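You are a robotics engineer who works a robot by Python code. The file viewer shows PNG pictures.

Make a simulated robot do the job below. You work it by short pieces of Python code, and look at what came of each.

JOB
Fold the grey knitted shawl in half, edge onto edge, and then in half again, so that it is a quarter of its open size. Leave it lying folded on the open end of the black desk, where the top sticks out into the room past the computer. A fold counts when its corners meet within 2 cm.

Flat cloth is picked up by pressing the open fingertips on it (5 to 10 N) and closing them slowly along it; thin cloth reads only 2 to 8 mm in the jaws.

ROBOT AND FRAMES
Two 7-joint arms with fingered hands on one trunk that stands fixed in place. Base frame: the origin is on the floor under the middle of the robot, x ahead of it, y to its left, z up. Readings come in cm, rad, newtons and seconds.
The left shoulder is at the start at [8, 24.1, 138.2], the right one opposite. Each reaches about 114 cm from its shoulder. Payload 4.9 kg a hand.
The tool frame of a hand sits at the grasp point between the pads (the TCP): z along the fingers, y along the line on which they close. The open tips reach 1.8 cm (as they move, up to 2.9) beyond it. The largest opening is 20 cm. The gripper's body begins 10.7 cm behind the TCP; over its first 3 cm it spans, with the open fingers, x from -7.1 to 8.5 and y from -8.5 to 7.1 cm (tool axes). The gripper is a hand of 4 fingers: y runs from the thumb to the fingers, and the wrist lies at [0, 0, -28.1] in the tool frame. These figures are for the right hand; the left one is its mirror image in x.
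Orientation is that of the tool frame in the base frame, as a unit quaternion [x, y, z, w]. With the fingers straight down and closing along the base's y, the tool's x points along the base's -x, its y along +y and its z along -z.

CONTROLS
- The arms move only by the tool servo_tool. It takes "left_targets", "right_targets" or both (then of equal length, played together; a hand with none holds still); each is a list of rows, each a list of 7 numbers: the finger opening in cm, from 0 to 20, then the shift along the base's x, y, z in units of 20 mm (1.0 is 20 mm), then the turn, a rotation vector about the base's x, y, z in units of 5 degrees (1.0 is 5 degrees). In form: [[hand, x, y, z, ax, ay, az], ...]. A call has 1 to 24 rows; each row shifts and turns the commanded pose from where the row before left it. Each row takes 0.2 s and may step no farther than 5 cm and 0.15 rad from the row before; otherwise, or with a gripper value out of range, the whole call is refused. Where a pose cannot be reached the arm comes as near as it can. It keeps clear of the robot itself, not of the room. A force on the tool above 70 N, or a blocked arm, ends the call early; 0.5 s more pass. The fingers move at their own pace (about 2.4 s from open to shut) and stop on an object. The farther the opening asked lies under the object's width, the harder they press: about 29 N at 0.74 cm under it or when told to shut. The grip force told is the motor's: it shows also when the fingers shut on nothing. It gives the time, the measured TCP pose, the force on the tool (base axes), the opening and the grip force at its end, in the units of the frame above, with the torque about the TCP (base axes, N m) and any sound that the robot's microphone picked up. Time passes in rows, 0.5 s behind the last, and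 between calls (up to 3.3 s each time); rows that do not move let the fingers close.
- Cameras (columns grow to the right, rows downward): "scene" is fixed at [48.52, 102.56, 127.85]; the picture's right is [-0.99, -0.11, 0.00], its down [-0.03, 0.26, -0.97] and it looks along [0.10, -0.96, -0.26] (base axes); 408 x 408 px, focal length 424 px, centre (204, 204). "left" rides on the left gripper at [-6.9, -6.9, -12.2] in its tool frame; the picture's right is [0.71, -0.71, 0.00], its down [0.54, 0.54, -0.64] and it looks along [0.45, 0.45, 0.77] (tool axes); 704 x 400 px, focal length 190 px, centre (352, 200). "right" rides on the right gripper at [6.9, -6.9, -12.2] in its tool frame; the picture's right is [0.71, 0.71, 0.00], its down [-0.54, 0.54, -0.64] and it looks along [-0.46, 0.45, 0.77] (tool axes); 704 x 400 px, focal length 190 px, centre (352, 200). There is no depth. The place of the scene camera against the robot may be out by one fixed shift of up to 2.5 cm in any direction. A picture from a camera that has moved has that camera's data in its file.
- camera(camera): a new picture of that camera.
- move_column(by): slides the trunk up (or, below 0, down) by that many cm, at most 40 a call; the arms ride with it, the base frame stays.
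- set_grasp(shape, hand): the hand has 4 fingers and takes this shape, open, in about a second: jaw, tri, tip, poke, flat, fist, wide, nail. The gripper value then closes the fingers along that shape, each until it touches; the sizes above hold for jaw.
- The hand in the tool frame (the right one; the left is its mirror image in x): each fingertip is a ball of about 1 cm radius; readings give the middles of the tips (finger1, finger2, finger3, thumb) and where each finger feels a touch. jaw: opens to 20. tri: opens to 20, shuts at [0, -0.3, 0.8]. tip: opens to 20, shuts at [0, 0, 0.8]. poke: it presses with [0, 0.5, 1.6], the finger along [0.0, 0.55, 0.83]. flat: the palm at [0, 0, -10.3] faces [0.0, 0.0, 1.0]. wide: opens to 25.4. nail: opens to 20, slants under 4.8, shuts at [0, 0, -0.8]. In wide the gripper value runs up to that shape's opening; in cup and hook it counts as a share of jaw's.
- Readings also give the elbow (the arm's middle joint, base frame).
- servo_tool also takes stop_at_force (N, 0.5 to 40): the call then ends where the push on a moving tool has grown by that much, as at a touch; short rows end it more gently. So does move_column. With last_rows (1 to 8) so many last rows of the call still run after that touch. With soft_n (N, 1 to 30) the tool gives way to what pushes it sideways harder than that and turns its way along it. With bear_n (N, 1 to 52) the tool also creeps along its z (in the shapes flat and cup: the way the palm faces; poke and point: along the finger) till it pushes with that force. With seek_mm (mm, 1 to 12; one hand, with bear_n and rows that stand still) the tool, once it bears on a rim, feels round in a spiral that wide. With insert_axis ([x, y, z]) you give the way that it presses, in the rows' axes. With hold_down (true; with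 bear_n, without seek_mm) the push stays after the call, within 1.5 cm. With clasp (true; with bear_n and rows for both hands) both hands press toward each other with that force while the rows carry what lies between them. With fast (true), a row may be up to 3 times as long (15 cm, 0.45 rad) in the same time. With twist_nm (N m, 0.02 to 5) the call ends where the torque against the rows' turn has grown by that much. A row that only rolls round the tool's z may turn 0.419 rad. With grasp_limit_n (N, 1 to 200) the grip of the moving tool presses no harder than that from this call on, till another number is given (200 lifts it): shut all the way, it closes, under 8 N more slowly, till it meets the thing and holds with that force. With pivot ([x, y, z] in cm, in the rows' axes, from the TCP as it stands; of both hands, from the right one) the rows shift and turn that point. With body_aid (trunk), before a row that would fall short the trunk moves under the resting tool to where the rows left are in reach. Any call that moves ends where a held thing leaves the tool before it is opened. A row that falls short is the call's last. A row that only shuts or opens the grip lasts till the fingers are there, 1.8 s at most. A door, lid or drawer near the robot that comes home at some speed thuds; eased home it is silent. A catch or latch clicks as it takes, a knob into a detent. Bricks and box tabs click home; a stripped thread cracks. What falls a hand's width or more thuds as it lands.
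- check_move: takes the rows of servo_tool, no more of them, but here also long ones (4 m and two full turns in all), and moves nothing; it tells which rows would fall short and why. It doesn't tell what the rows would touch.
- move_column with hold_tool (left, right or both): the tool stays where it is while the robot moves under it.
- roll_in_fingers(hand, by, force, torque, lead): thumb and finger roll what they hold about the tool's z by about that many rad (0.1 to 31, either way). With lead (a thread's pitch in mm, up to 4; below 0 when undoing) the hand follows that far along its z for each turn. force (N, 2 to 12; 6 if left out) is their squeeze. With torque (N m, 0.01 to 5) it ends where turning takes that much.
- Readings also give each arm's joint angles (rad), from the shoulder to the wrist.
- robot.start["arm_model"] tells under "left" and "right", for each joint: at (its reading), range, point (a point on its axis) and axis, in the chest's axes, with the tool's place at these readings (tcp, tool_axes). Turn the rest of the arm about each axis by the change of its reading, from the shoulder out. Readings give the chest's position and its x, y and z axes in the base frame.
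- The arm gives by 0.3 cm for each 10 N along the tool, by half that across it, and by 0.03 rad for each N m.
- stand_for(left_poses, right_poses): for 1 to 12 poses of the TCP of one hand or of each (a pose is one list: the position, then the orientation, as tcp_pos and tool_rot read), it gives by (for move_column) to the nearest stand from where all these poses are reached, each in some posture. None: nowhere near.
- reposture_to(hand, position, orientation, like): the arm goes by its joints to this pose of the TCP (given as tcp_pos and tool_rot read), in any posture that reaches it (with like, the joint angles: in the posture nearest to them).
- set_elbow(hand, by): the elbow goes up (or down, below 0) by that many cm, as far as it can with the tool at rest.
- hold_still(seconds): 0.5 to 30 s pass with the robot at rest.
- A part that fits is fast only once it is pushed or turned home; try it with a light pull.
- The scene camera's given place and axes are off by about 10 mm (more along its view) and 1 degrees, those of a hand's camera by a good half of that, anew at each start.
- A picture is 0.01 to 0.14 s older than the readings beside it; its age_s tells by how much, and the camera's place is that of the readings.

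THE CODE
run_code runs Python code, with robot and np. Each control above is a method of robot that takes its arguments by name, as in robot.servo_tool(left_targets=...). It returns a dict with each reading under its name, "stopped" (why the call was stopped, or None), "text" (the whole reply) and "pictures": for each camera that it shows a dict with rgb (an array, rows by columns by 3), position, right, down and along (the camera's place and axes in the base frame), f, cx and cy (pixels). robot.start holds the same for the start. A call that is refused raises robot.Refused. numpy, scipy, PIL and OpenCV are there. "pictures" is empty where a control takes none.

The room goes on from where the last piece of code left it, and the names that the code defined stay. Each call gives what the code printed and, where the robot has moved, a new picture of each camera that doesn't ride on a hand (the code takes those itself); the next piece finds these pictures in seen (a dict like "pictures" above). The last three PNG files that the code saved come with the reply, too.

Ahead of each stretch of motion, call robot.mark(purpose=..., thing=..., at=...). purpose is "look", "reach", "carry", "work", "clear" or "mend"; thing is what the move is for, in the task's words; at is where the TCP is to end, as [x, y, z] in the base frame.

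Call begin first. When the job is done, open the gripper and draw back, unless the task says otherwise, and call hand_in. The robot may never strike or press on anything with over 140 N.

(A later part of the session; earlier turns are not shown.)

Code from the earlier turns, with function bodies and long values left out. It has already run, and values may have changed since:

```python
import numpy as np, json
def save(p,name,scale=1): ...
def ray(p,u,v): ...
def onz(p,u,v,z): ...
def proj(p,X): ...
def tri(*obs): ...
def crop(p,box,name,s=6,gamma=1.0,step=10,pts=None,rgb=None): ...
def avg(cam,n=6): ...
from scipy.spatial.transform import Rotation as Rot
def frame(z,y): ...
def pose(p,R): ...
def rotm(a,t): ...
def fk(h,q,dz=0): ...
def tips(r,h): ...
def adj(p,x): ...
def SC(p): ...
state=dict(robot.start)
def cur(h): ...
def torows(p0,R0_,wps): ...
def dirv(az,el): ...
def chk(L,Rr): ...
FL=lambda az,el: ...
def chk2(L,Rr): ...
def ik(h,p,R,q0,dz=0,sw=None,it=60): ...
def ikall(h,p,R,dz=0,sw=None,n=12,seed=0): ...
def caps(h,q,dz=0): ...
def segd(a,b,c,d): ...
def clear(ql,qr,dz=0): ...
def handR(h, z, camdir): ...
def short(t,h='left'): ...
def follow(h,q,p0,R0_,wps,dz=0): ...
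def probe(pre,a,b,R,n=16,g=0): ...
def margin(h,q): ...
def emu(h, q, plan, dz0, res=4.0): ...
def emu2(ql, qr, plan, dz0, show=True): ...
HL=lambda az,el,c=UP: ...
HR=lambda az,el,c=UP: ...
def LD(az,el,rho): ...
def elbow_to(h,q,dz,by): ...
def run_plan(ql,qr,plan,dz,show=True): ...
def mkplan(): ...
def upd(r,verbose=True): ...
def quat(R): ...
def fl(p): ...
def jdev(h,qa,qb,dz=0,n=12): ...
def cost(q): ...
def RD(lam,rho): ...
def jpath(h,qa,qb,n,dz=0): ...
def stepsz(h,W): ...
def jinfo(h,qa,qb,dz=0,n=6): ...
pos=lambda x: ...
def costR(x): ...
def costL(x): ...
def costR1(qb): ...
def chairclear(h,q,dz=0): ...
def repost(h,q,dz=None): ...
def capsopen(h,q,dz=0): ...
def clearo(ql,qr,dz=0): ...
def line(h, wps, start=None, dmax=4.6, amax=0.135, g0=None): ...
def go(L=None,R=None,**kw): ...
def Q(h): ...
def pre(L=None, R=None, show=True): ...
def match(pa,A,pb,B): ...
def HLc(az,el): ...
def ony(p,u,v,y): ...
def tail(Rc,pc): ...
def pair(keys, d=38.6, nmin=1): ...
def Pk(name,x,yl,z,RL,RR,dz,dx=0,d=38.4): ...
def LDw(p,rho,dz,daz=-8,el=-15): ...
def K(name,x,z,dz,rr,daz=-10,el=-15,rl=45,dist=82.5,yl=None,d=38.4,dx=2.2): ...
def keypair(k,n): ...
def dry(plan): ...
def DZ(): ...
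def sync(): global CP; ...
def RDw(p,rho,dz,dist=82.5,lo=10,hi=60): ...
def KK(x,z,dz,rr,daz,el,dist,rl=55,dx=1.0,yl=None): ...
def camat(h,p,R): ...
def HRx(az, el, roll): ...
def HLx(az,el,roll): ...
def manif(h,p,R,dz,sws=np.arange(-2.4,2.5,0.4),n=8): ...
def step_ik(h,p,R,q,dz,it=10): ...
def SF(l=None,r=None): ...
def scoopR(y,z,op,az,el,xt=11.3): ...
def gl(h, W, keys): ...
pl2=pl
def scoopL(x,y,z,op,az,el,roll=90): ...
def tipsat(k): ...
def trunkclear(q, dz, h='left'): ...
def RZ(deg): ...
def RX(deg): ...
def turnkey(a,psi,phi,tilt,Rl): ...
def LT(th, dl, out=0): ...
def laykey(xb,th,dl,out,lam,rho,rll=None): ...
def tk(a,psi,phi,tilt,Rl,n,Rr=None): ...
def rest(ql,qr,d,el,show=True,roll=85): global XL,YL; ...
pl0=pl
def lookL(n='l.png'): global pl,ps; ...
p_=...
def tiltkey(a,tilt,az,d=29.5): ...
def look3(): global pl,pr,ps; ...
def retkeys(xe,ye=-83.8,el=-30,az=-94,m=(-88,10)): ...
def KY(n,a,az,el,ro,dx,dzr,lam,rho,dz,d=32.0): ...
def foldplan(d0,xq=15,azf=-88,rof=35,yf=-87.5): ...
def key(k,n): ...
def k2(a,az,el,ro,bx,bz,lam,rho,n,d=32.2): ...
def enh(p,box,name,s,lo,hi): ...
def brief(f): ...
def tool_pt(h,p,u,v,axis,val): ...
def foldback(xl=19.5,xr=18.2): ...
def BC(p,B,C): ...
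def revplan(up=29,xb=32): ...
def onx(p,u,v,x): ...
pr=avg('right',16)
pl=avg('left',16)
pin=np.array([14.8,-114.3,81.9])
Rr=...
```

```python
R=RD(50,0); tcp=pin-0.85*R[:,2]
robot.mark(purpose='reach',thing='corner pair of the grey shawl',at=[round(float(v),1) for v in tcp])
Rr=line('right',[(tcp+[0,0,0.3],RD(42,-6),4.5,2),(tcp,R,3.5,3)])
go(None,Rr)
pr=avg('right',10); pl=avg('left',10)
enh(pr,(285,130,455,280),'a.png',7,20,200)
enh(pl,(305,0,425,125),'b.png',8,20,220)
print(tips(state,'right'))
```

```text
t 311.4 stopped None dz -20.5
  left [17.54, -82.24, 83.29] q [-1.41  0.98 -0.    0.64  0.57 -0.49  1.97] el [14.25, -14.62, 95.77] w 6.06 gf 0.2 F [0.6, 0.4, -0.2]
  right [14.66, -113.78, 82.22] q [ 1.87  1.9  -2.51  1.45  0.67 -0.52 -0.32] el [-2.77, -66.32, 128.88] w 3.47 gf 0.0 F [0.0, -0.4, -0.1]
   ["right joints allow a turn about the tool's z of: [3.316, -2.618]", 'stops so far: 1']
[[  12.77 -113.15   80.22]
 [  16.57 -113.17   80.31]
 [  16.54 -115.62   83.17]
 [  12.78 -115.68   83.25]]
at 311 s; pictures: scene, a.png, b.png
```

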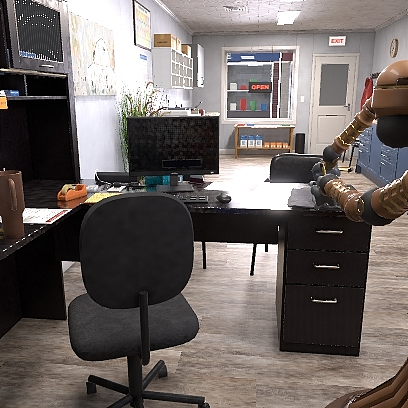

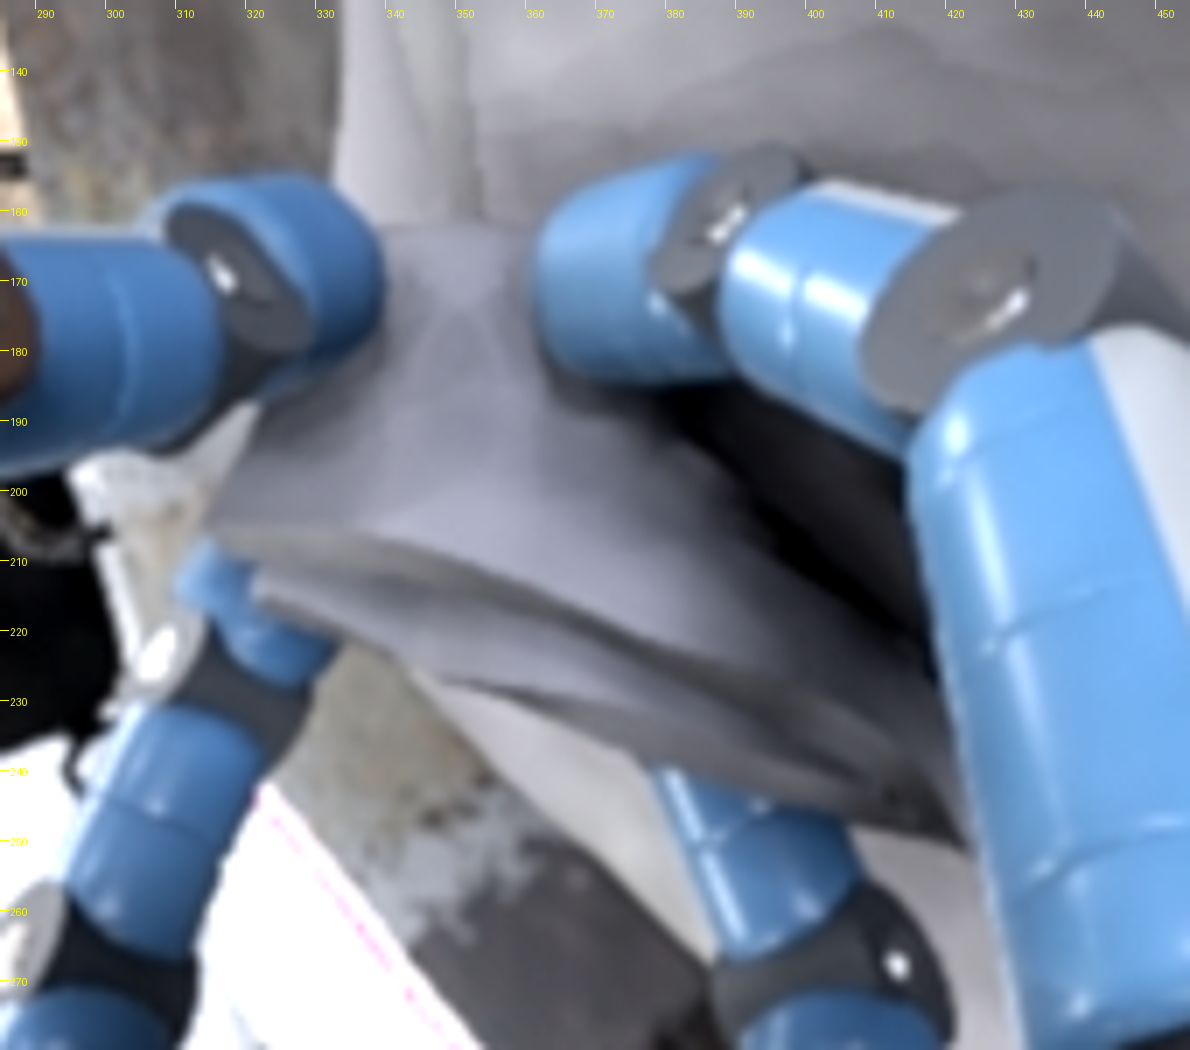

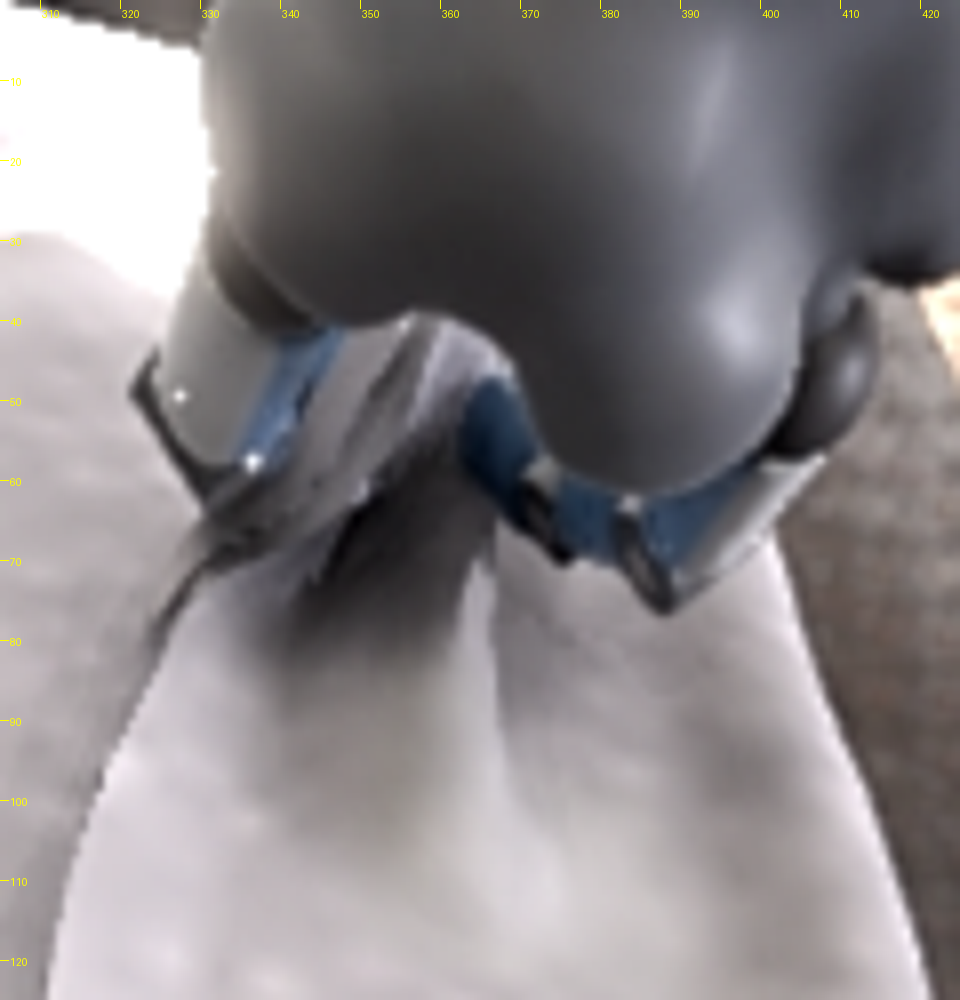

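```python
sync(); pR,RR=cur('right')
go(None,[(pR,RR,0.0)]*4,grasp_limit_n=15)
pr=avg('right',10); pl=avg('left',10)
enh(pr,(285,130,455,280),'a.png',7,20,200)
enh(pl,(305,0,425,125),'b.png',8,20,220)
print(tips(state,'right'),state['right_fingertips'])
```

```text
t 312.9 stopped None dz -20.5
  left [17.54, -82.28, 83.33] q [-1.41  0.98 -0.    0.64  0.57 -0.49  1.97] el [14.14, -14.66, 96.0] w 6.06 gf 0.0 F [0.4, -0.7, 0.9]
  right [14.66, -113.79, 82.25] q [ 1.87  1.9  -2.51  1.45  0.68 -0.52 -0.33] el [-2.77, -66.32, 128.88] w 0.26 gf 14.6 F [0.6, 0.9, -0.1]
   ["right joints allow a turn about the tool's z of: [3.316, -2.618]", 'stops so far: 1']
[[  13.47 -113.94   80.85]
 [  15.75 -113.89   80.91]
 [  16.   -115.41   82.45]
 [  13.62 -115.12   82.34]] [[1.53, -0.16, 1.01], [-0.08, 1.45, 0.94], [-1.79, 0.11, 1.12], [0.07, -1.39, 0.96]]
at 313 s; pictures: scene, a.png, b.png
```

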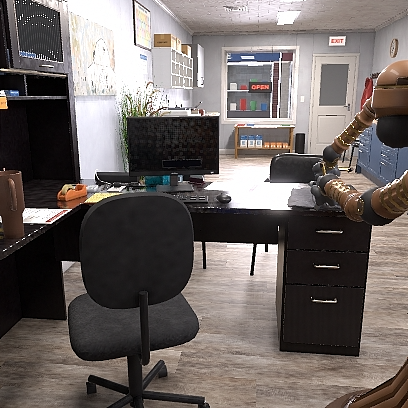

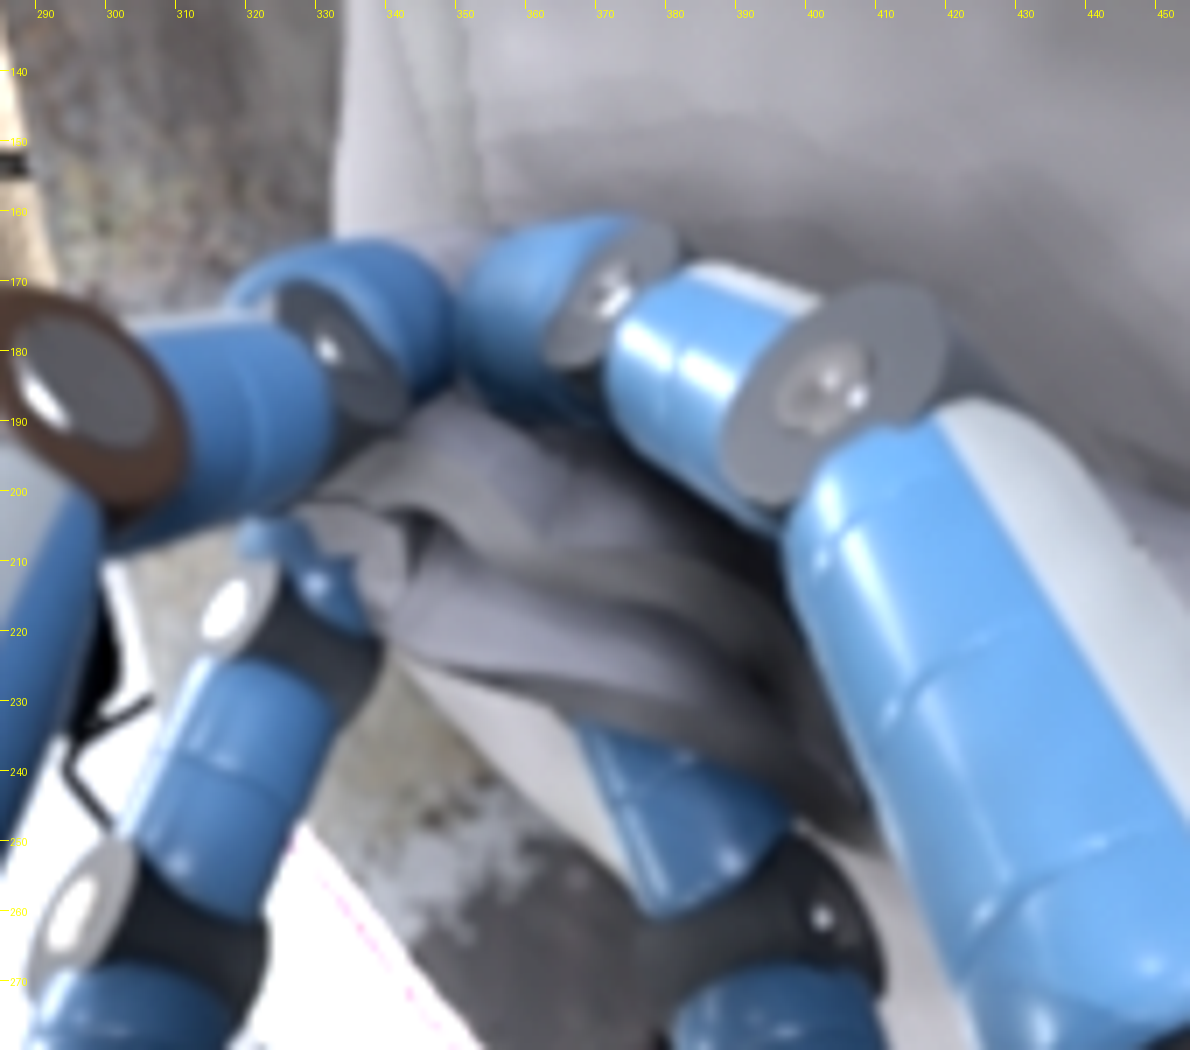

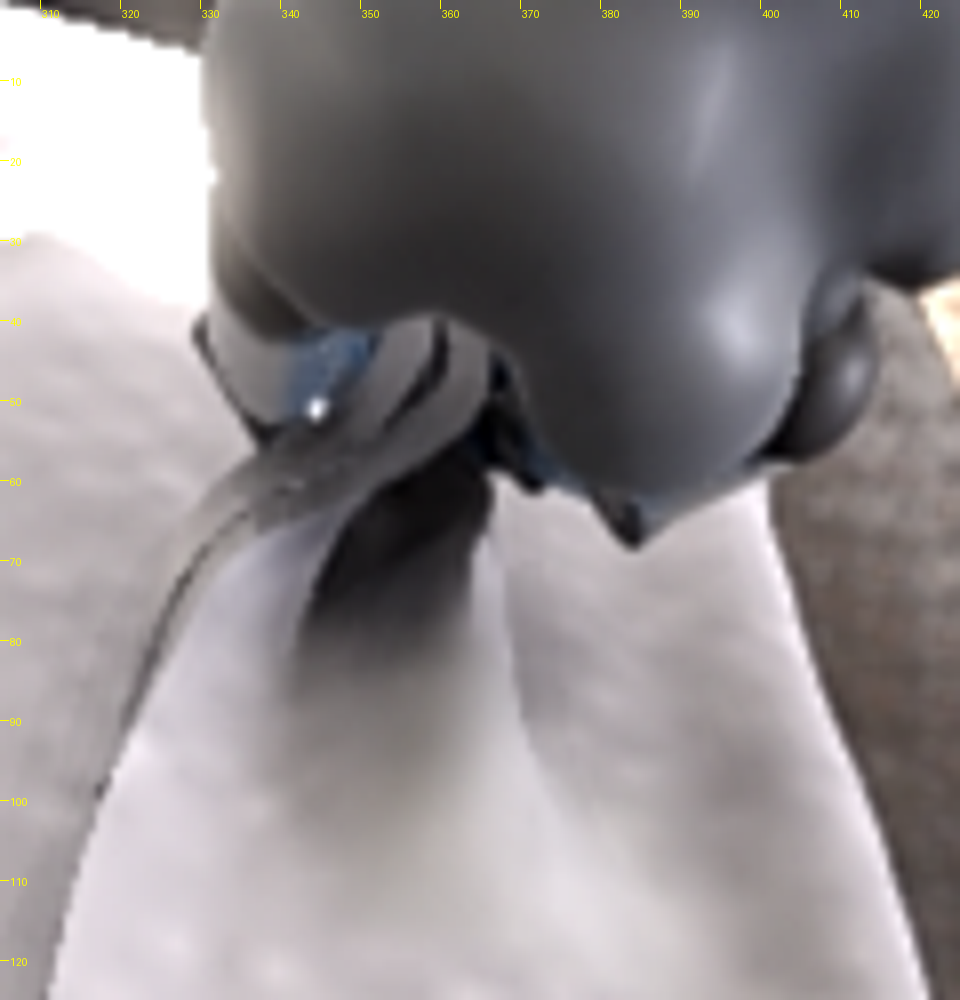

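```python
sync()
for lamf,zf,yf in [(55,141,-80),(45,141,-80),(65,141,-80)]:
    Rr=line('right',[([15.5,-112.5,90],RD(47,0),0,3),([19,-106,112],RD(45,0),0,6),([23,-95,132],RD((45+lamf)/2,0),0,6),([27,yf,zf],RD(lamf,0),0,5)])
    L=line('left',[([19,-76,83.5],HLx(-96,-18,-10),7,3),([26,-64,88],HLx(-92,5,-3),9,7),([28,-57,92],HLx(-90,30,0),9,10)])
    print(lamf,len(L),len(Rr)); pre(L,Rr)
```

```text
55 20 20
left 20 [-1.34  0.33  0.16  1.39  2.38 -0.52  0.05] e0.03 (0.47, 1) [13.  6. 76.]
right 20 [ 1.84  1.92 -0.87  1.73  1.04 -1.98 -1.18] e11.97 (0.03, 1) [  0. -65. 135.]
clear (np.float64(13.6), 'cam', 'fo') | right hand would fall short: row 5, 6, 7, 8, 9, 10, 11, 12, 13, 14, 15, 16, 17, 18, 19, 20 (row 5: the arm would meet the robot's body; short by 3.3 cm and 0.0 rad; another posture of the arm reaches the last pose; with body_aid the robot looks for a place from which the rows are in reach)
45 20 20
left 20 [-1.34  0.33  0.16  1.39  2.38 -0.52  0.05] e0.03 (0.47, 1) [13.  6. 76.]
right 20 [ 1.84  2.1  -1.01  1.53  1.33 -1.98 -1.15] e11.29 (0.03, 1) [  1. -62. 141.]
clear (np.float64(13.6), 'cam', 'fo') | right hand would fall short: row 5, 6, 7, 8, 9, 10, 11, 12, 13, 14, 15, 16, 17, 18, 19, 20 (row 5: the arm would meet the robot's body; short by 3.3 cm and 0.0 rad; another posture of the arm reaches the last pose; with body_aid the robot looks for a place from which the rows are in reach)
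65 20 20
left 20 [-1.34  0.33  0.16  1.39  2.38 -0.52  0.05] e0.03 (0.47, 1) [13.  6. 76.]
right 20 [ 1.84  1.56 -0.65  2.07  0.59 -1.98 -1.44] e12.56 (0.03, 1) [ -1. -68. 120.]
clear (np.float64(13.6), 'cam', 'fo') | right hand would fall short: row 5, 6, 7, 8, 9, 10, 11, 12, 13, 14, 15, 16, 17, 18, 19, 20 (row 5: the arm would meet the robot's body; short by 3.3 cm and 0.0 rad; another posture of the arm reaches the last pose; with body_aid the robot looks for a place from which the rows are in reach)
at 313 s; pictures: scene
```

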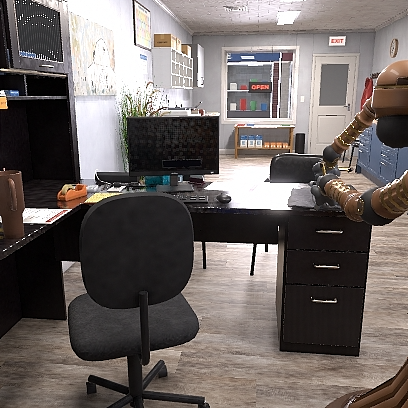

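```python
brief(margin); brief(step_ik)
def Rz(a): return Rot.from_rotvec([0,0,np.radians(a)]).as_matrix()
d0=DZ(); q0=Q('right'); ql0=Q('left')
res=[]
for up in (0,10,20):
  for (x,y,z) in [(28,-78,138),(32,-72,140),(35,-66,142),(30,-85,138)]:
    for lam,rho,yaw in [(60,0,0),(75,0,0),(75,0,20),(75,0,-20),(90,0,0),(60,-20,0),(60,20,0),(60,0,25)]:
        Rf=Rz(yaw)@RD(lam,rho)
        pl_=[([14.66,-113.8,82.25+up],RD(50,0),d0+up,2),([21,-108,max(105,90+up)],RD(50,-5),d0+up,6),([(21+x)/2+2,(-108+y)/2-3,126],Rz(yaw/2)@RD((50+lam)/2,rho/2),d0+up,6),([x,y,z],Rf,d0+up,6)]
        A=emu('right',q0,pl_,d0)
        e=max(s[1] for seg in A for s in seg); qf=A[-1][-1][0]
        res.append((round(e,1),up,(x,y,z),lam,rho,yaw,np.round(qf,1).tolist(),round(A[-1][-1][1],1)))
res.sort(key=lambda t:t[0])
for r_ in res[:30]: print(r_)
```

```text
margin (h, q) _M h binary_su 'rg' binary_su =>rg; np minimum|self q, rg None None build_sli 0 build_tup binary_su binary_op:- rg None None build_sli 1 build_tup binary_su q binary_op:- call =>m; round float m min|self call call 2 call int m argmin|self call call 1 binary_op:+ build_tup return_va 

step_ik (h, p, R, q, dz, it=10) _M h binary_su 'rg' binary_su =>rg, q; copy|self call =>q; range it call get_iter for_iter:to L7 =>k; fk h, q dz call unpack_se =>t, Rt; =>pts, axs; R, Rt T binary_op:@ =>M; 0.5 np array|self M (2, 1) binary_su M (1, 2) binary_su binary_op:- M (0, 2) binary_su M (2, 0) binary_su binary_op:- M (1, 0) binary_su M (0, 1) binary_su binary_op:- build_lis call binary_op:* =>w; np r_ p, t binary_op:- 30 w binary_op:* build_tup binary_su =>e; e, e binary_op:@ 0.003 compare_o:bool(<) pop_jump_:to L2 pop_top jump_forw:to L8 np vstack|self np cross|self axs, t pts binary_op:- call T 30 axs T binary_op:* build_lis call =>J; np ones|self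 7 call =>fr; range 3 call get_iter for_iter:to L5 =>_; J fr binary_op:* =>Jf; Jf T np linalg solve|self Jf Jf T binary_op:@ 1 np eye|self 6 call binary_op:* binary_op:+ e call binary_op:@ =>dq; q, rg None None build_sli 1 build_tup binary_su 0.031 binary_op:- compare_o:>= dq 0 compare_o:> binary_op:& q, rg None None build_sli 0 build_tup binary_su 0.031 binary_op:+ compare_o:<= dq 0 compare_o:< binary_op:& binary_op:| =>bad; bad any|self call to_bool pop_jump_:to L4 pop_top jump_forw:to L6 0 fr bad =>; jump_back:to L3 end_for pop_top dq min 1 0.25 max 1e-09 np abs|self dq call max|self call call binary_op:/ call binary_op:*= =>dq; np clip|self q dq binary_op:+ rg None None build_sli 0 build_tup binary_su 0.03 binary_op:+ rg None None build_sli 1 build_tup binary_su 0.03 binary_op:- call =>q; jump_back:to L1 end_for pop_top q float np linalg norm|self e call call build_tup return_va 

(2.4, 20, (30, -85, 138), 75, 0, -20, [1.8, 2.1, -1.7, 2.2, 0.9, -1.9, -0.2], 0.8)
(3.8, 20, (28, -78, 138), 75, 0, -20, [1.8, 2.1, -1.7, 2.3, 1.0, -2.0, -0.1], 3.8)
(4.1, 20, (35, -66, 142), 60, -20, 0, [1.8, 2.1, -1.3, 2.4, 1.3, -2.0, -0.6], 3.5)
(4.4, 20, (30, -85, 138), 90, 0, 0, [1.8, 2.1, -2.0, 2.3, 0.4, -1.9, -0.1], 3.9)
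(4.8, 20, (35, -66, 142), 75, 0, 0, [1.8, 2.1, -1.4, 2.5, 1.0, -2.0, -0.2], 3.7)
(5.1, 20, (32, -72, 140), 60, -20, 0, [1.8, 2.1, -1.4, 2.3, 1.2, -2.0, -0.6], 2.9)
(5.2, 20, (28, -78, 138), 90, 0, 0, [1.8, 2.1, -1.9, 2.5, 0.4, -2.0, -0.1], 5.1)
(5.3, 10, (30, -85, 138), 75, 0, -20, [1.8, 2.1, -1.6, 2.0, 0.9, -2.0, -0.4], 3.4)
(5.4, 20, (32, -72, 140), 90, 0, 0, [1.8, 2.1, -1.7, 2.5, 0.6, -2.0, -0.1], 5.4)
(5.5, 20, (30, -85, 138), 60, -20, 0, [1.8, 2.1, -1.7, 2.1, 1.1, -1.8, -0.7], 5.3)
(5.9, 20, (32, -72, 140), 75, 0, 0, [1.8, 2.1, -1.6, 2.5, 0.9, -2.0, -0.2], 4.0)
(6.3, 20, (32, -72, 140), 75, 0, -20, [1.8, 2.1, -1.6, 2.3, 1.1, -2.0, -0.1], 6.3)
(6.3, 20, (35, -66, 142), 60, 0, 0, [1.8, 2.1, -1.2, 2.4, 1.3, -2.0, -0.3], 2.1)
(6.7, 20, (28, -78, 138), 60, -20, 0, [1.8, 2.1, -1.6, 2.3, 1.1, -2.0, -0.6], 6.0)
(6.9, 20, (30, -85, 138), 75, 0, 0, [1.8, 2.1, -1.8, 2.3, 0.7, -1.8, -0.2], 6.8)
(7.2, 0, (30, -85, 138), 75, 0, -20, [1.8, 2.1, -1.4, 1.8, 0.9, -2.0, -0.7], 5.1)
(7.3, 10, (30, -85, 138), 60, -20, 0, [1.8, 2.0, -1.3, 1.9, 1.0, -2.0, -1.1], 6.0)
(7.4, 10, (32, -72, 140), 60, -20, 0, [1.8, 2.1, -1.3, 2.1, 1.2, -2.0, -0.8], 7.0)
(7.4, 20, (35, -66, 142), 90, 0, 0, [1.8, 2.1, -1.5, 2.5, 0.7, -2.0, -0.2], 7.4)
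(7.5, 0, (30, -85, 138), 60, -20, 0, [1.8, 2.1, -1.2, 1.7, 1.0, -2.0, -1.3], 5.6)
(7.6, 20, (28, -78, 138), 75, 0, 0, [1.8, 2.1, -1.7, 2.4, 0.8, -2.0, -0.1], 6.8)
(7.6, 20, (32, -72, 140), 60, 0, 0, [1.8, 2.1, -1.4, 2.4, 1.2, -2.0, -0.3], 5.5)
(7.7, 10, (35, -66, 142), 60, -20, 0, [1.8, 2.1, -1.1, 2.2, 1.3, -2.0, -0.8], 7.7)
(8.1, 10, (35, -66, 142), 75, 0, 0, [1.8, 2.1, -1.2, 2.3, 1.1, -2.0, -0.5], 7.1)
(8.3, 10, (30, -85, 138), 90, 0, 0, [1.8, 2.1, -1.7, 2.2, 0.5, -2.0, -0.3], 7.6)
(8.3, 20, (35, -66, 142), 75, 0, 20, [1.8, 2.0, -1.2, 2.5, 0.9, -2.0, -0.5], 6.6)
(8.4, 20, (35, -66, 142), 60, 20, 0, [1.8, 2.0, -1.2, 2.5, 1.2, -2.0, 0.0], 4.2)
(8.5, 10, (28, -78, 138), 75, 0, -20, [1.8, 2.1, -1.5, 2.1, 1.0, -2.0, -0.4], 8.5)
(8.7, 10, (32, -72, 140), 90, 0, 0, [1.8, 2.1, -1.5, 2.4, 0.7, -2.0, -0.4], 8.7)
(8.7, 10, (35, -66, 142), 60, 0, 0, [1.8, 2.1, -1.1, 2.2, 1.3, -2.0, -0.5], 5.5)
at 313 s; pictures: none, as the robot has not moved
```

```python
brief(elbow_to)
def selfmotion(h,q,dz,step=0.05,n=120,sign=1):
    p,R=fk(h,q,dz)[:2]; out=[]; prev=None
    for i in range(n):
        t,Rt,pts,axs=fk(h,q,dz)
        J=np.vstack([np.cross(axs,t-pts).T,30*axs.T])
        v=np.linalg.svd(J)[2][-1]
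        if prev is None: v=v*np.sign(v[2])*sign
        elif v@prev<0: v=-v
        prev=v
        q2,e=step_ik(h,p,R,q+step*v,dz)
        out.append((q2,fk(h,q2,dz)[2][3],margin(h,q2)))
        if out[-1][2][0]<0.032 and i>3: break
        q=q2
    return out
d0=DZ()
for tgt,lam,rho in [([26,-116,100],35,0),([28,-116,100],35,-10),([24,-116,100],32,-10)]:
    A=emu('right',Q('right'),[([17,-114,90],RD(44,-3),d0,3),(tgt,RD(lam,rho),d0,5)],d0)
    q=A[-1][-1][0]; print(tgt,np.round(q,2),max(s[1] for g in A for s in g))
    S=selfmotion('right',q,d0)
    for s in S[::12]+[S[-1]]: print('    ',np.round(s[0],1),np.round(s[1]),s[2])
```

```text
elbow_to (h, q, dz, by) fk h, q dz call unpack_se =>p, R; =>pts, _; pts 3 binary_su 2 binary_su =>z0; _M h binary_su 'rg' binary_su =>rg, q; copy|self call =>q; range 200 call get_iter for_iter:to L5 =>k; fk h, q dz call unpack_se =>t, Rt; =>pts, axs; pts 3 binary_su 2 binary_su z0 binary_op:- np sign|self by call binary_op:* abs by call compare_o:bool(>=) pop_jump_:to L2 pop_top q return_va np vstack|self np cross|self axs, t pts binary_op:- call T 30 axs T binary_op:* build_lis call =>J; np linalg svd|self J call 2 binary_su -1 binary_su =>n; np cross|self axs None 3 binary_sl pts 3 binary_su pts None 3 binary_sl binary_op:- call None None build_sli 2 build_tup binary_su n None 3 binary_sl binary_op:@ =>g; q 0.03 n binary_op:* np sign|self g by binary_op:* call binary_op:* binary_op:+ =>q2; q2 rg None None build_sli 0 build_tup binary_su 0.08 binary_op:+ compare_o:< any|self call to_bool pop_jump_:to L3 q2 rg None None build_sli 1 build_tup binary_su 0.08 binary_op:- compare_o:> any|self call to_bool pop_jump_:to L3 abs g call 0.3 compare_o:bool(<) pop_jump_:to L4 pop_top q return_va step_ik h, p R q2 dz call unpack_se =>q, _; jump_back:to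 L1 end_for pop_top q return_va 

[26, -116, 100] [ 1.71  2.04 -2.33  1.1   1.88 -0.76 -1.45] 0.049202061225971094
     [ 1.7  2.  -2.3  1.1  1.8 -0.8 -1.4] [  5. -66. 134.] (0.14, 2)
     [ 1.8  1.9 -1.9  1.1  1.5 -1.  -1.4] [  1. -67. 128.] (0.04, 1)
     [ 1.8  1.8 -1.9  1.1  1.5 -1.  -1.4] [  0. -68. 128.] (0.03, 1)
[28, -116, 100] [ 1.58  2.02 -2.41  1.02  1.82 -0.89 -1.45] 0.049202061225971094
     [ 1.6  2.  -2.4  1.   1.8 -0.9 -1.4] [ 10. -66. 133.] (0.15, 2)
     [ 1.7  1.9 -2.   1.   1.4 -1.1 -1.4] [  6. -68. 128.] (0.16, 1)
     [ 1.8  1.7 -1.6  1.   1.1 -1.3 -1.5] [  4. -69. 121.] (0.12, 1)
     [ 1.7  1.5 -1.2  1.   0.7 -1.5 -1.6] [  5. -69. 114.] (0.15, 1)
     [ 1.6  1.3 -0.8  1.   0.4 -1.6 -1.8] [  9. -69. 108.] (0.26, 1)
     [ 1.5  1.2 -0.4  1.   0.  -1.6 -2. ] [ 15. -67. 104.] (0.37, 6)
     [ 1.3  1.2 -0.   1.  -0.3 -1.6 -2.2] [ 21. -65. 103.] (0.39, 6)
     [ 1.1  1.2  0.4  1.  -0.6 -1.5 -2.4] [ 27. -63. 104.] (0.48, 6)
     [ 0.9  1.3  0.8  1.  -1.  -1.4 -2.5] [ 32. -61. 108.] (0.49, 7)
     [ 0.8  1.5  1.2  1.  -1.3 -1.2 -2.6] [ 36. -60. 114.] (0.39, 7)
     [ 0.8  1.6  1.6  1.  -1.6 -1.  -2.6] [ 37. -59. 120.] (0.38, 7)
[24, -116, 100] [ 1.64  2.02 -2.39  1.01  1.88 -0.92 -1.55] 0.049202061225971094
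     [ 1.6  2.  -2.4  1.   1.9 -0.9 -1.5] [  8. -66. 133.] (0.15, 2)
     [ 1.8  1.9 -2.   1.   1.5 -1.1 -1.5] [  4. -68. 128.] (0.11, 1)
     [ 1.8  1.7 -1.6  1.   1.1 -1.3 -1.6] [  2. -69. 121.] (0.07, 1)
     [ 1.8  1.5 -1.2  1.   0.8 -1.5 -1.7] [  3. -69. 114.] (0.11, 1)
     [ 1.7  1.3 -0.8  1.   0.4 -1.6 -1.9] [  7. -69. 108.] (0.21, 1)
     [ 1.5  1.2 -0.4  1.   0.1 -1.7 -2.1] [ 13. -68. 105.] (0.33, 6)
     [ 1.3  1.2 -0.   1.  -0.3 -1.7 -2.2] [ 19. -66. 103.] (0.35, 6)
     [ 1.1  1.2  0.4  1.  -0.6 -1.6 -2.4] [ 25. -64. 105.] (0.43, 6)
     [ 1.   1.3  0.8  1.  -1.  -1.4 -2.6] [ 30. -63. 108.] (0.44, 7)
     [ 0.9  1.5  1.2  1.  -1.3 -1.2 -2.7] [ 34. -61. 114.] (0.35, 7)
     [ 0.8  1.7  1.6  1.  -1.6 -1.  -2.7] [ 35. -60. 121.] (0.33, 7)
at 313 s; pictures: none, as the robot has not moved
```

```python
import time
print({k:(v if k not in('pictures','text') else None) for k,v in state.items()} if isinstance(state,dict) else state)
ps=avg('scene',3); save(ps,'s.png',2)
pl=avg('left',3); save(pl,'l.png',1.5)
pr=avg('right',3); save(pr,'r.png',1.5)
```

```text
{'stopped': None, 'text': None, 't': 312.9, 'left_tcp_pos': [17.54, -82.28, 83.33], 'left_tool_rot': [0.272, 0.779, -0.552, 0.122], 'left_ft_force': [0.4, -0.7, 0.9], 'left_wrist_torque': [0.01, 0.02, -0.01], 'left_gripper_width': 6.06, 'left_finger_force': 0.0, 'left_shape': 'jaw', 'left_fingertips': [[-3.88, 0.02, 0.85], [0.04, 4.04, 0.79], [3.97, 0.01, 0.77], [0.04, -3.94, 0.84]], 'left_joint angles': [-1.412, 0.979, -0.003, 0.637, 0.572, -0.489, 1.972], 'left_elbow': [14.14, -14.66, 96.0], 'right_tcp_pos': [14.66, -113.79, 82.25], 'right_tool_rot': [0.349, 0.836, -0.389, 0.164], 'right_ft_force': [0.6, 0.9, -0.1], 'right_wrist_torque': [0.0, -0.01, 0.02], 'right_gripper_width': 0.26, 'right_finger_force':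 14.6, 'right_shape': 'jaw', 'right_fingertips': [[1.53, -0.16, 1.01], [-0.08, 1.45, 0.94], [-1.79, 0.11, 1.12], [0.07, -1.39, 0.96]], 'right_joint angles': [1.874, 1.902, -2.51, 1.454, 0.675, -0.518, -0.328], 'right_elbow': [-2.77, -66.32, 128.88], 'trunk travel left (down, up)': [-19.3, 64.7], 'chest position': [0.09, -0.67, 117.54], 'chest axes': [[1.0, 0.0, -0.0009], [0.0, 1.0, 0.0057], [0.0009, -0.0057, 1.0]], 'pictures': None, 'arm_model': {'left': {'at': [0.80966, 1.73573, -1.41878, 2.09195, -1.35612, 1.61775, -0.27088], 'range': [[-1.8675, 1.8675], [-1.15192, 2.16421], [-2.56563, 2.56563], [0.03491, 2.56563], [-2.86234, 2.86234], [-2.00713, 2.00713], [-3.00197, 3.00197]], 'point': [[7.23, 23.98, 11.1], [7.29, 23.99, 0.07], [16.41, 33.57, 2.33], [40.57, 53.03, 8.23], [47.97, 41.43, 9.78], [55.46, 14.41, 11.14], [55.52, 14.42, 4.14]], 'axis': [[-0.0051, -0.0008, 1.0], [0.7241, -0.6897, 0.0032], [-0.6795, -0.7141, -0.1682], [0.2266, 0.0138, -0.9739], [-0.2668, 0.9625, -0.0484], [0.9635, 0.2675, 0.0092], [-0.0093, -0.001, 1.0]], 'slides': [False, False, False, False, False, False, False], 'tcp': [55.72, 14.44, -16.93], 'tool_axes': [[-1.0, 0.0, -0.0093], [0.0, 1.0, 0.001], [0.0093, 0.001, -1.0]]}, 'right': {'at': [-0.50562, 1.64026, 1.46293, 1.67168, 1.49435, 1.66941, 0.39776], 'range': [[-1.8675, 1.8675], [-1.15192, 2.16421], [-2.56563, 2.56563], [0.03491, 2.56563], [-2.86234, 2.86234], [-2.00713, 2.00713], [-3.00197, 3.00197]], 'point': [[7.23, -24.21, 11.07], [7.29, -24.2, 0.03], [18.99, -17.72, 1.03], [48.27, -6.21, 3.81], [57.13, -16.71, 5.5], [67.92, -42.47, 8.34], [67.98, -42.46, 1.34]], 'axis': [[0.0051, 0.0008, -1.0], [0.4844, -0.8749, 0.0018], [0.8724, 0.4831, 0.0743], [0.1177, -0.06, -0.9912], [0.3842, -0.9177, 0.1012], [0.922, 0.387, 0.009], [0.0094, 0.0009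, -1.0]], 'slides': [False, False, False, False, False, False, False], 'tcp': [68.18, -42.44, -19.73], 'tool_axes': [[-1.0, 0.0004, -0.0094], [0.0004, 1.0, 0.0009], [0.0094, 0.0009, -1.0]]}}, "right joints allow a turn about the tool's z of": [3.316, -2.618], "left joints allow a turn about the tool's z of": [6.283, -1.92], 'left_mean force': [-0.04, -0.07, 0.01], 'right_mean force': [-0.11, 0.0, 0.11], 'right hand out of reach, approached as far as the arm can': 'row 1', 'left hand out of reach, approached as far as the arm can': 'row 2 (row 2: the arm would meet the other arm; short by 0.4 cm and 0.0 rad)', 'stopped in row 8 (right hand)': "the force on the tool changed by as much as was asked; the commanded pose now lies on the row's line, as far along as the tool got", 'stopped in row 11 (right hand)': "the force on the tool changed by as much as was asked; the commanded pose now lies on the row's line, as far along as the tool got", 'stops so far': 1}
at 313 s; pictures: s.png, l.png, r.png
```

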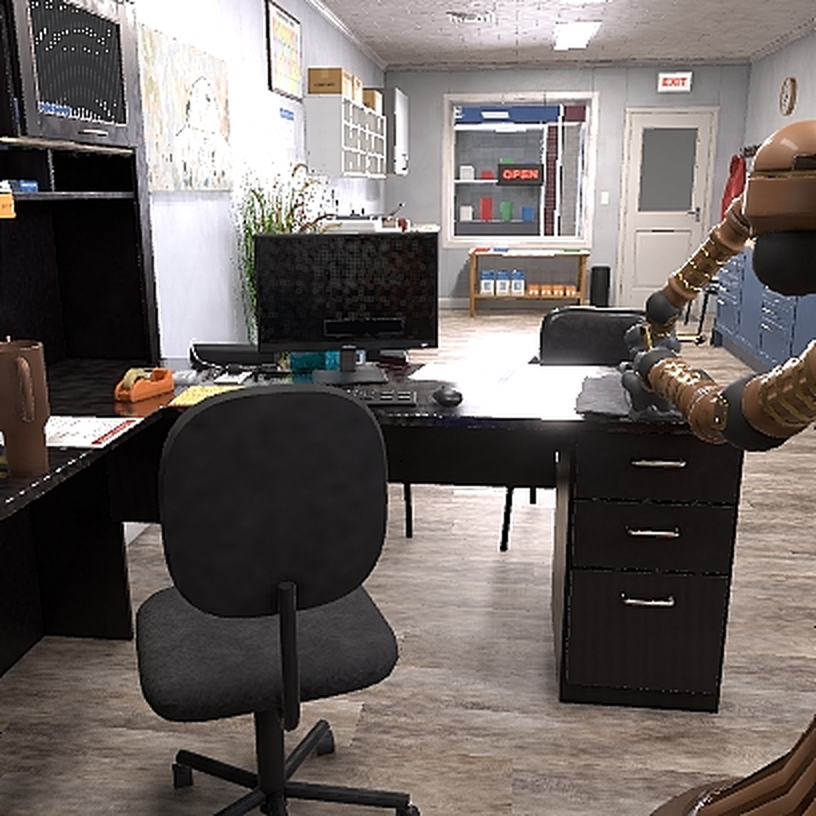

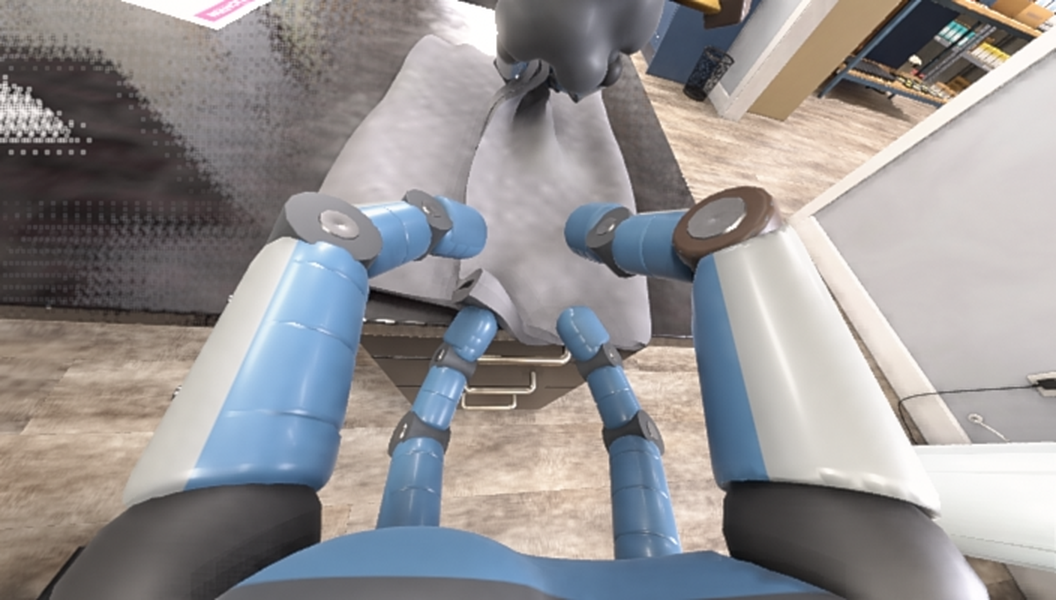

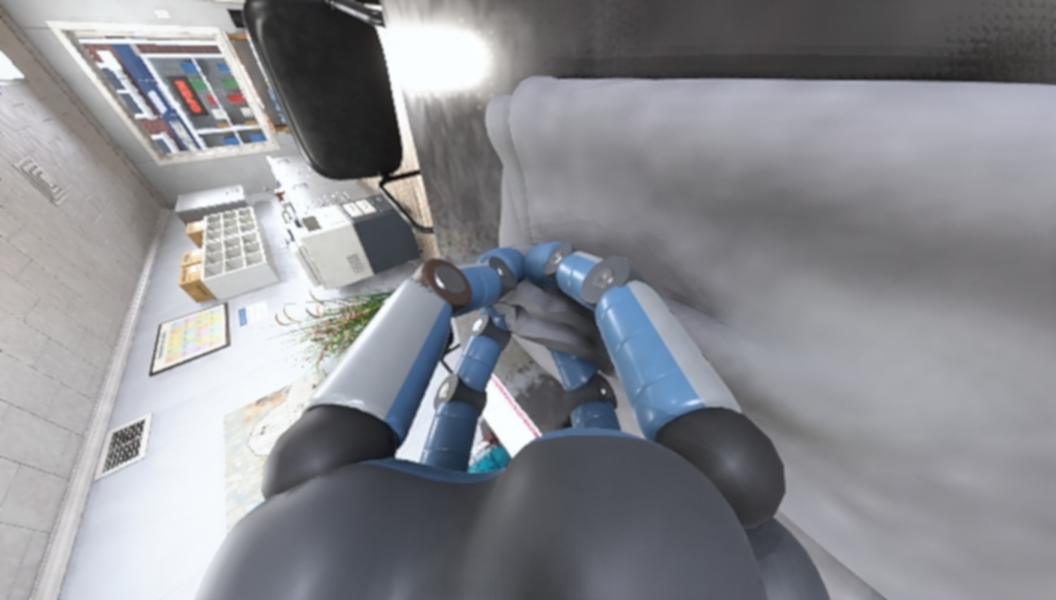

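```python
for f in [line,pre,go,HLx,RD,emu,elbow_to,selfmotion,run_plan,KY,k2,pair,clear,margin,cur,DZ,chk2]:
    print('=====',f.__name__)
    try: print(brief(f))
    except Exception as e: print(e)
print(np.round(HLx(-90,0,0),2)); print(np.round(RD(0,0),2)); print(np.round(RD(35,0),2)); print(np.round(RD(35,-10),2))
```

```text
adians|self roll call =>a; handR 'left' z, u np cos|self a call binary_op:* r np sin|self a call binary_op:* binary_op:+ call return_va 

None
===== RD
RD (lam, rho) np array|self np sin|self np radians|self rho call call 0 np cos|self np radians|self rho call call unary_neg build_lis call =>v; np array|self build_lis (0, 1.0, 0) list_exte call =>u; np radians|self lam call =>l; handR 'right' v np cos|self l call binary_op:* u np sin|self l call binary_op:* binary_op:- np cross|self u, v call call return_va 

None
===== emu
emu (h, q, plan, dz0, res=4.0) fk h, q dz0 call None 2 binary_sl unpack_se =>p0, R0_; build_lis =>out; plan get_iter for_iter:to L4 unpack_se =>p, R; =>dz, n; np array|self p float call =>p; Rot from_matrix|self R, R0_ T binary_op:@ call as_rotvec|self call =>rv; build_lis =>seg; range 1 n 1 binary_op:+ call get_iter for_iter:to L3 =>i; dz0, dz dz0 binary_op:- i binary_op:* n binary_op:/ binary_op:+ =>d; step_ik h, p0 p, p0 binary_op:- i binary_op:* n binary_op:/ binary_op:+ Rot from_rotvec|self rv, i binary_op:* n binary_op:/ call as_matrix|self call R0_ binary_op:@ q, d call unpack_se =>q; =>e; seg append|self q e d build_tup call pop_top jump_back:to L2 end_for pop_top out append|self seg call pop_top p, R dz =>dz0, R0_; =>p0; jump_back:to L1 end_for pop_top out return_va 

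None
===== elbow_to
elbow_to (h, q, dz, by) fk h, q dz call unpack_se =>p, R; =>pts, _; pts 3 binary_su 2 binary_su =>z0; _M h binary_su 'rg' binary_su =>rg, q; copy|self call =>q; range 200 call get_iter for_iter:to L5 =>k; fk h, q dz call unpack_se =>t, Rt; =>pts, axs; pts 3 binary_su 2 binary_su z0 binary_op:- np sign|self by call binary_op:* abs by call compare_o:bool(>=) pop_jump_:to L2 pop_top q return_va np vstack|self np cross|self axs, t pts binary_op:- call T 30 axs T binary_op:* build_lis call =>J; np linalg svd|self J call 2 binary_su -1 binary_su =>n; np cross|self axs None 3 binary_sl pts 3 binary_su pts None 3 binary_sl binary_op:- call None None build_sli 2 build_tup binary_su n None 3 binary_sl binary_op:@ =>g; q 0.03 n binary_op:* np sign|self g by binary_op:* call binary_op:* binary_op:+ =>q2; q2 rg None None build_sli 0 build_tup binary_su 0.08 binary_op:+ compare_o:< any|self call to_bool pop_jump_:to L3 q2 rg None None build_sli 1 build_tup binary_su 0.08 binary_op:- compare_o:> any|self call to_bool pop_jump_:to L3 abs g call 0.3 compare_o:bool(<) pop_jump_:to L4 pop_top q return_va step_ik h, p R q2 dz call unpack_se =>q, _; jump_back:to L1 end_for pop_top q return_va 

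None
===== selfmotion
selfmotion (h, q, dz, step=0.05, n=120, sign=1) fk h, q dz call None 2 binary_sl unpack_se =>p, R; build_lis =>out; None =>prev; range n call get_iter for_iter:to L5 =>i; fk h, q dz call unpack_se =>t, Rt; =>pts, axs; np vstack|self np cross|self axs, t pts binary_op:- call T 30 axs T binary_op:* build_lis call =>J; np linalg svd|self J call 2 binary_su -1 binary_su =>v; prev pop_jump_:to L2 v np sign|self v 2 binary_su call binary_op:* sign binary_op:* =>v; jump_forw:to L3 v prev binary_op:@ 0 compare_o:bool(<) pop_jump_:to L3 v unary_neg =>v; v =>prev; step_ik h, p R, q step v binary_op:* binary_op:+ dz call unpack_se =>q2; =>e; out append|self q2 fk h q2 dz call 2 binary_su 3 binary_su margin h q2 call build_tup call pop_top out -1 binary_su 2 binary_su 0 binary_su 0.032 compare_o:bool(<) pop_jump_:to L4 i 3 compare_o:bool(>) pop_jump_:to L4 pop_top out return_va q2 =>q; jump_back:to L1 end_for pop_top out return_va 

None
===== run_plan
run_plan (ql, qr, plan, dz, show=True) build_lis =>seg; seg show build_tup <code> make_func set_funct:closure =>flush; plan get_iter for_iter:to L6 =>r; r 0 binary_su 'elbow' compare_o:bool(==) pop_jump_:to L5 flush ql, qr dz call unpack_se =>ql, qr; =>dz; r 1 binary_su to_bool pop_jump_:to L2 elbow_to 'left' ql, dz r 1 binary_su call =>ql; r 2 binary_su to_bool pop_jump_:to L3 elbow_to 'right' qr, dz r 2 binary_su call =>qr; show to_bool pop_jump_:to L4 print 'elbow' ql round|self 1 call fk 'left' ql, dz call 2 binary_su 3 binary_su round|self 0 call qr round|self 1 call fk 'right' qr, dz call 2 binary_su 3 binary_su round|self 0 call call pop_top jump_back:to L1 jump_back:to L1 seg append|self r call pop_top jump_back:to L1 end_for pop_top flush ql, qr dz call return_va 

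None
===== KY
KY (n, a, az, el, ro, dx, dzr, lam, rho, dz, d=32.0) np array|self a float call =>a, n; a HLx az, el ro call a, dx np sqrt|self d, d binary_op:* dx, dx binary_op:* binary_op:- dzr, dzr binary_op:* binary_op:- call unary_neg dzr build_lis binary_op:+ RD lam, rho call dz build_tup return_va 

None
===== k2
k2 (a, az, el, ro, bx, bz, lam, rho, n, d=32.2) np array|self a float call =>a, bx; a 0 binary_su binary_op:- =>dx, bz; a 2 binary_su binary_op:- =>dz_; a np array|self dx np sqrt|self d, d binary_op:* dx, dx binary_op:* binary_op:- dz_, dz_ binary_op:* binary_op:- call unary_neg dz_ build_lis call HLx az, el ro call RD lam, rho call n build_tup return_va 

None
===== pair
pair (keys, d=38.6, nmin=1) cur 'left' call unpack_se =>a, Ra; cur 'right' call unpack_se =>b, Rb; np linalg norm|self b, a binary_op:- call =>d0; np r_ 0 np cumsum|self keys get_iter k swap build_lis swap get_iter for_iter:to L2 =>k, k; 4 binary_su list_appe jump_back:to L1 end_for pop_top swap =>k; call build_tup binary_su =>t; PchipInterpolator t, a build_lis keys get_iter k swap build_lis swap get_iter for_iter:to L4 =>k, k; 0 binary_su list_appe jump_back:to L3 end_for pop_top swap =>k; binary_op:+ call =>Pp; PchipInterpolator t, b a binary_op:- d0 binary_op:/ build_lis keys get_iter k swap build_lis swap get_iter for_iter:to L6 =>k; np array|self k 1 binary_su call np linalg norm|self k 1 binary_su call binary_op:/ list_appe jump_back:to L5 end_for pop_top swap =>k; binary_op:+ call =>U; Slerp t Rot from_matrix|self Ra build_lis keys get_iter k swap build_lis swap get_iter for_iter:to L8 =>k, k; 2 binary_su list_appe jump_back:to L7 end_for pop_top swap =>k; binary_op:+ call call =>SL; Slerp t Rot from_matrix|self Rb build_lis keys get_iter k swap build_lis swap get_iter for_iter:to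 L10 =>k, k; 3 binary_su list_appe jump_back:to L9 end_for pop_top swap =>k; binary_op:+ call call =>SR; build_lis =>L; build_lis =>Rr; range 1 t -1 binary_su 1 binary_op:+ call get_iter for_iter:to L12 =>i; U i call =>u; u np linalg norm|self u call binary_op:/= =>u; Pp i call =>p; d0, d d0 binary_op:- min 1 i 4 binary_op:/ call binary_op:* binary_op:+ =>dd; L append|self p SL i call as_matrix|self call 0 build_tup call pop_top Rr append|self p dd u binary_op:* binary_op:+ SR i call as_matrix|self call 0 build_tup call pop_top jump_back:to L11 end_for pop_top L, Rr build_tup return_va swap pop_top swap =>k; reraise swap pop_top swap =>k; reraise swap pop_top swap =>k; reraise swap pop_top swap =>k; reraise swap pop_top swap =>k; reraise 

None
===== clear
clear (ql, qr, dz=0) min dz qr build_tup <code> make_func set_funct:closure caps 'left' ql dz call get_iter call call return_va 

None
===== margin
margin (h, q) _M h binary_su 'rg' binary_su =>rg; np minimum|self q, rg None None build_sli 0 build_tup binary_su binary_op:- rg None None build_sli 1 build_tup binary_su q binary_op:- call =>m; round float m min|self call call 2 call int m argmin|self call call 1 binary_op:+ build_tup return_va 

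None
===== cur
cur (h) np array|self state h '_tcp_pos' binary_op:+ binary_su call Rot from_quat|self state h '_tool_rot' binary_op:+ binary_su call as_matrix|self call build_tup return_va 

None
===== DZ
DZ () state 'chest position' binary_su 2 binary_su CP0 2 binary_su binary_op:- return_va 

None
===== chk2
chk2 (L, Rr) chk L, Rr call =>t; '\n' join|self <code> make_func t split|self '\n' call get_iter call call return_va 

None
[[-0.71  0.71  0.  ]
 [-0.    0.   -1.  ]
 [-0.71 -0.71  0.  ]]
[[-0.71  0.71  0.  ]
 [ 0.71  0.71  0.  ]
 [ 0.    0.   -1.  ]]
[[-0.71  0.71  0.  ]
 [ 0.58  0.58 -0.57]
 [-0.41 -0.41 -0.82]]
[[-0.77  0.63 -0.14]
 [ 0.58  0.58 -0.57]
 [-0.28 -0.52 -0.81]]
at 313 s; pictures: none, as the robot has not moved
```

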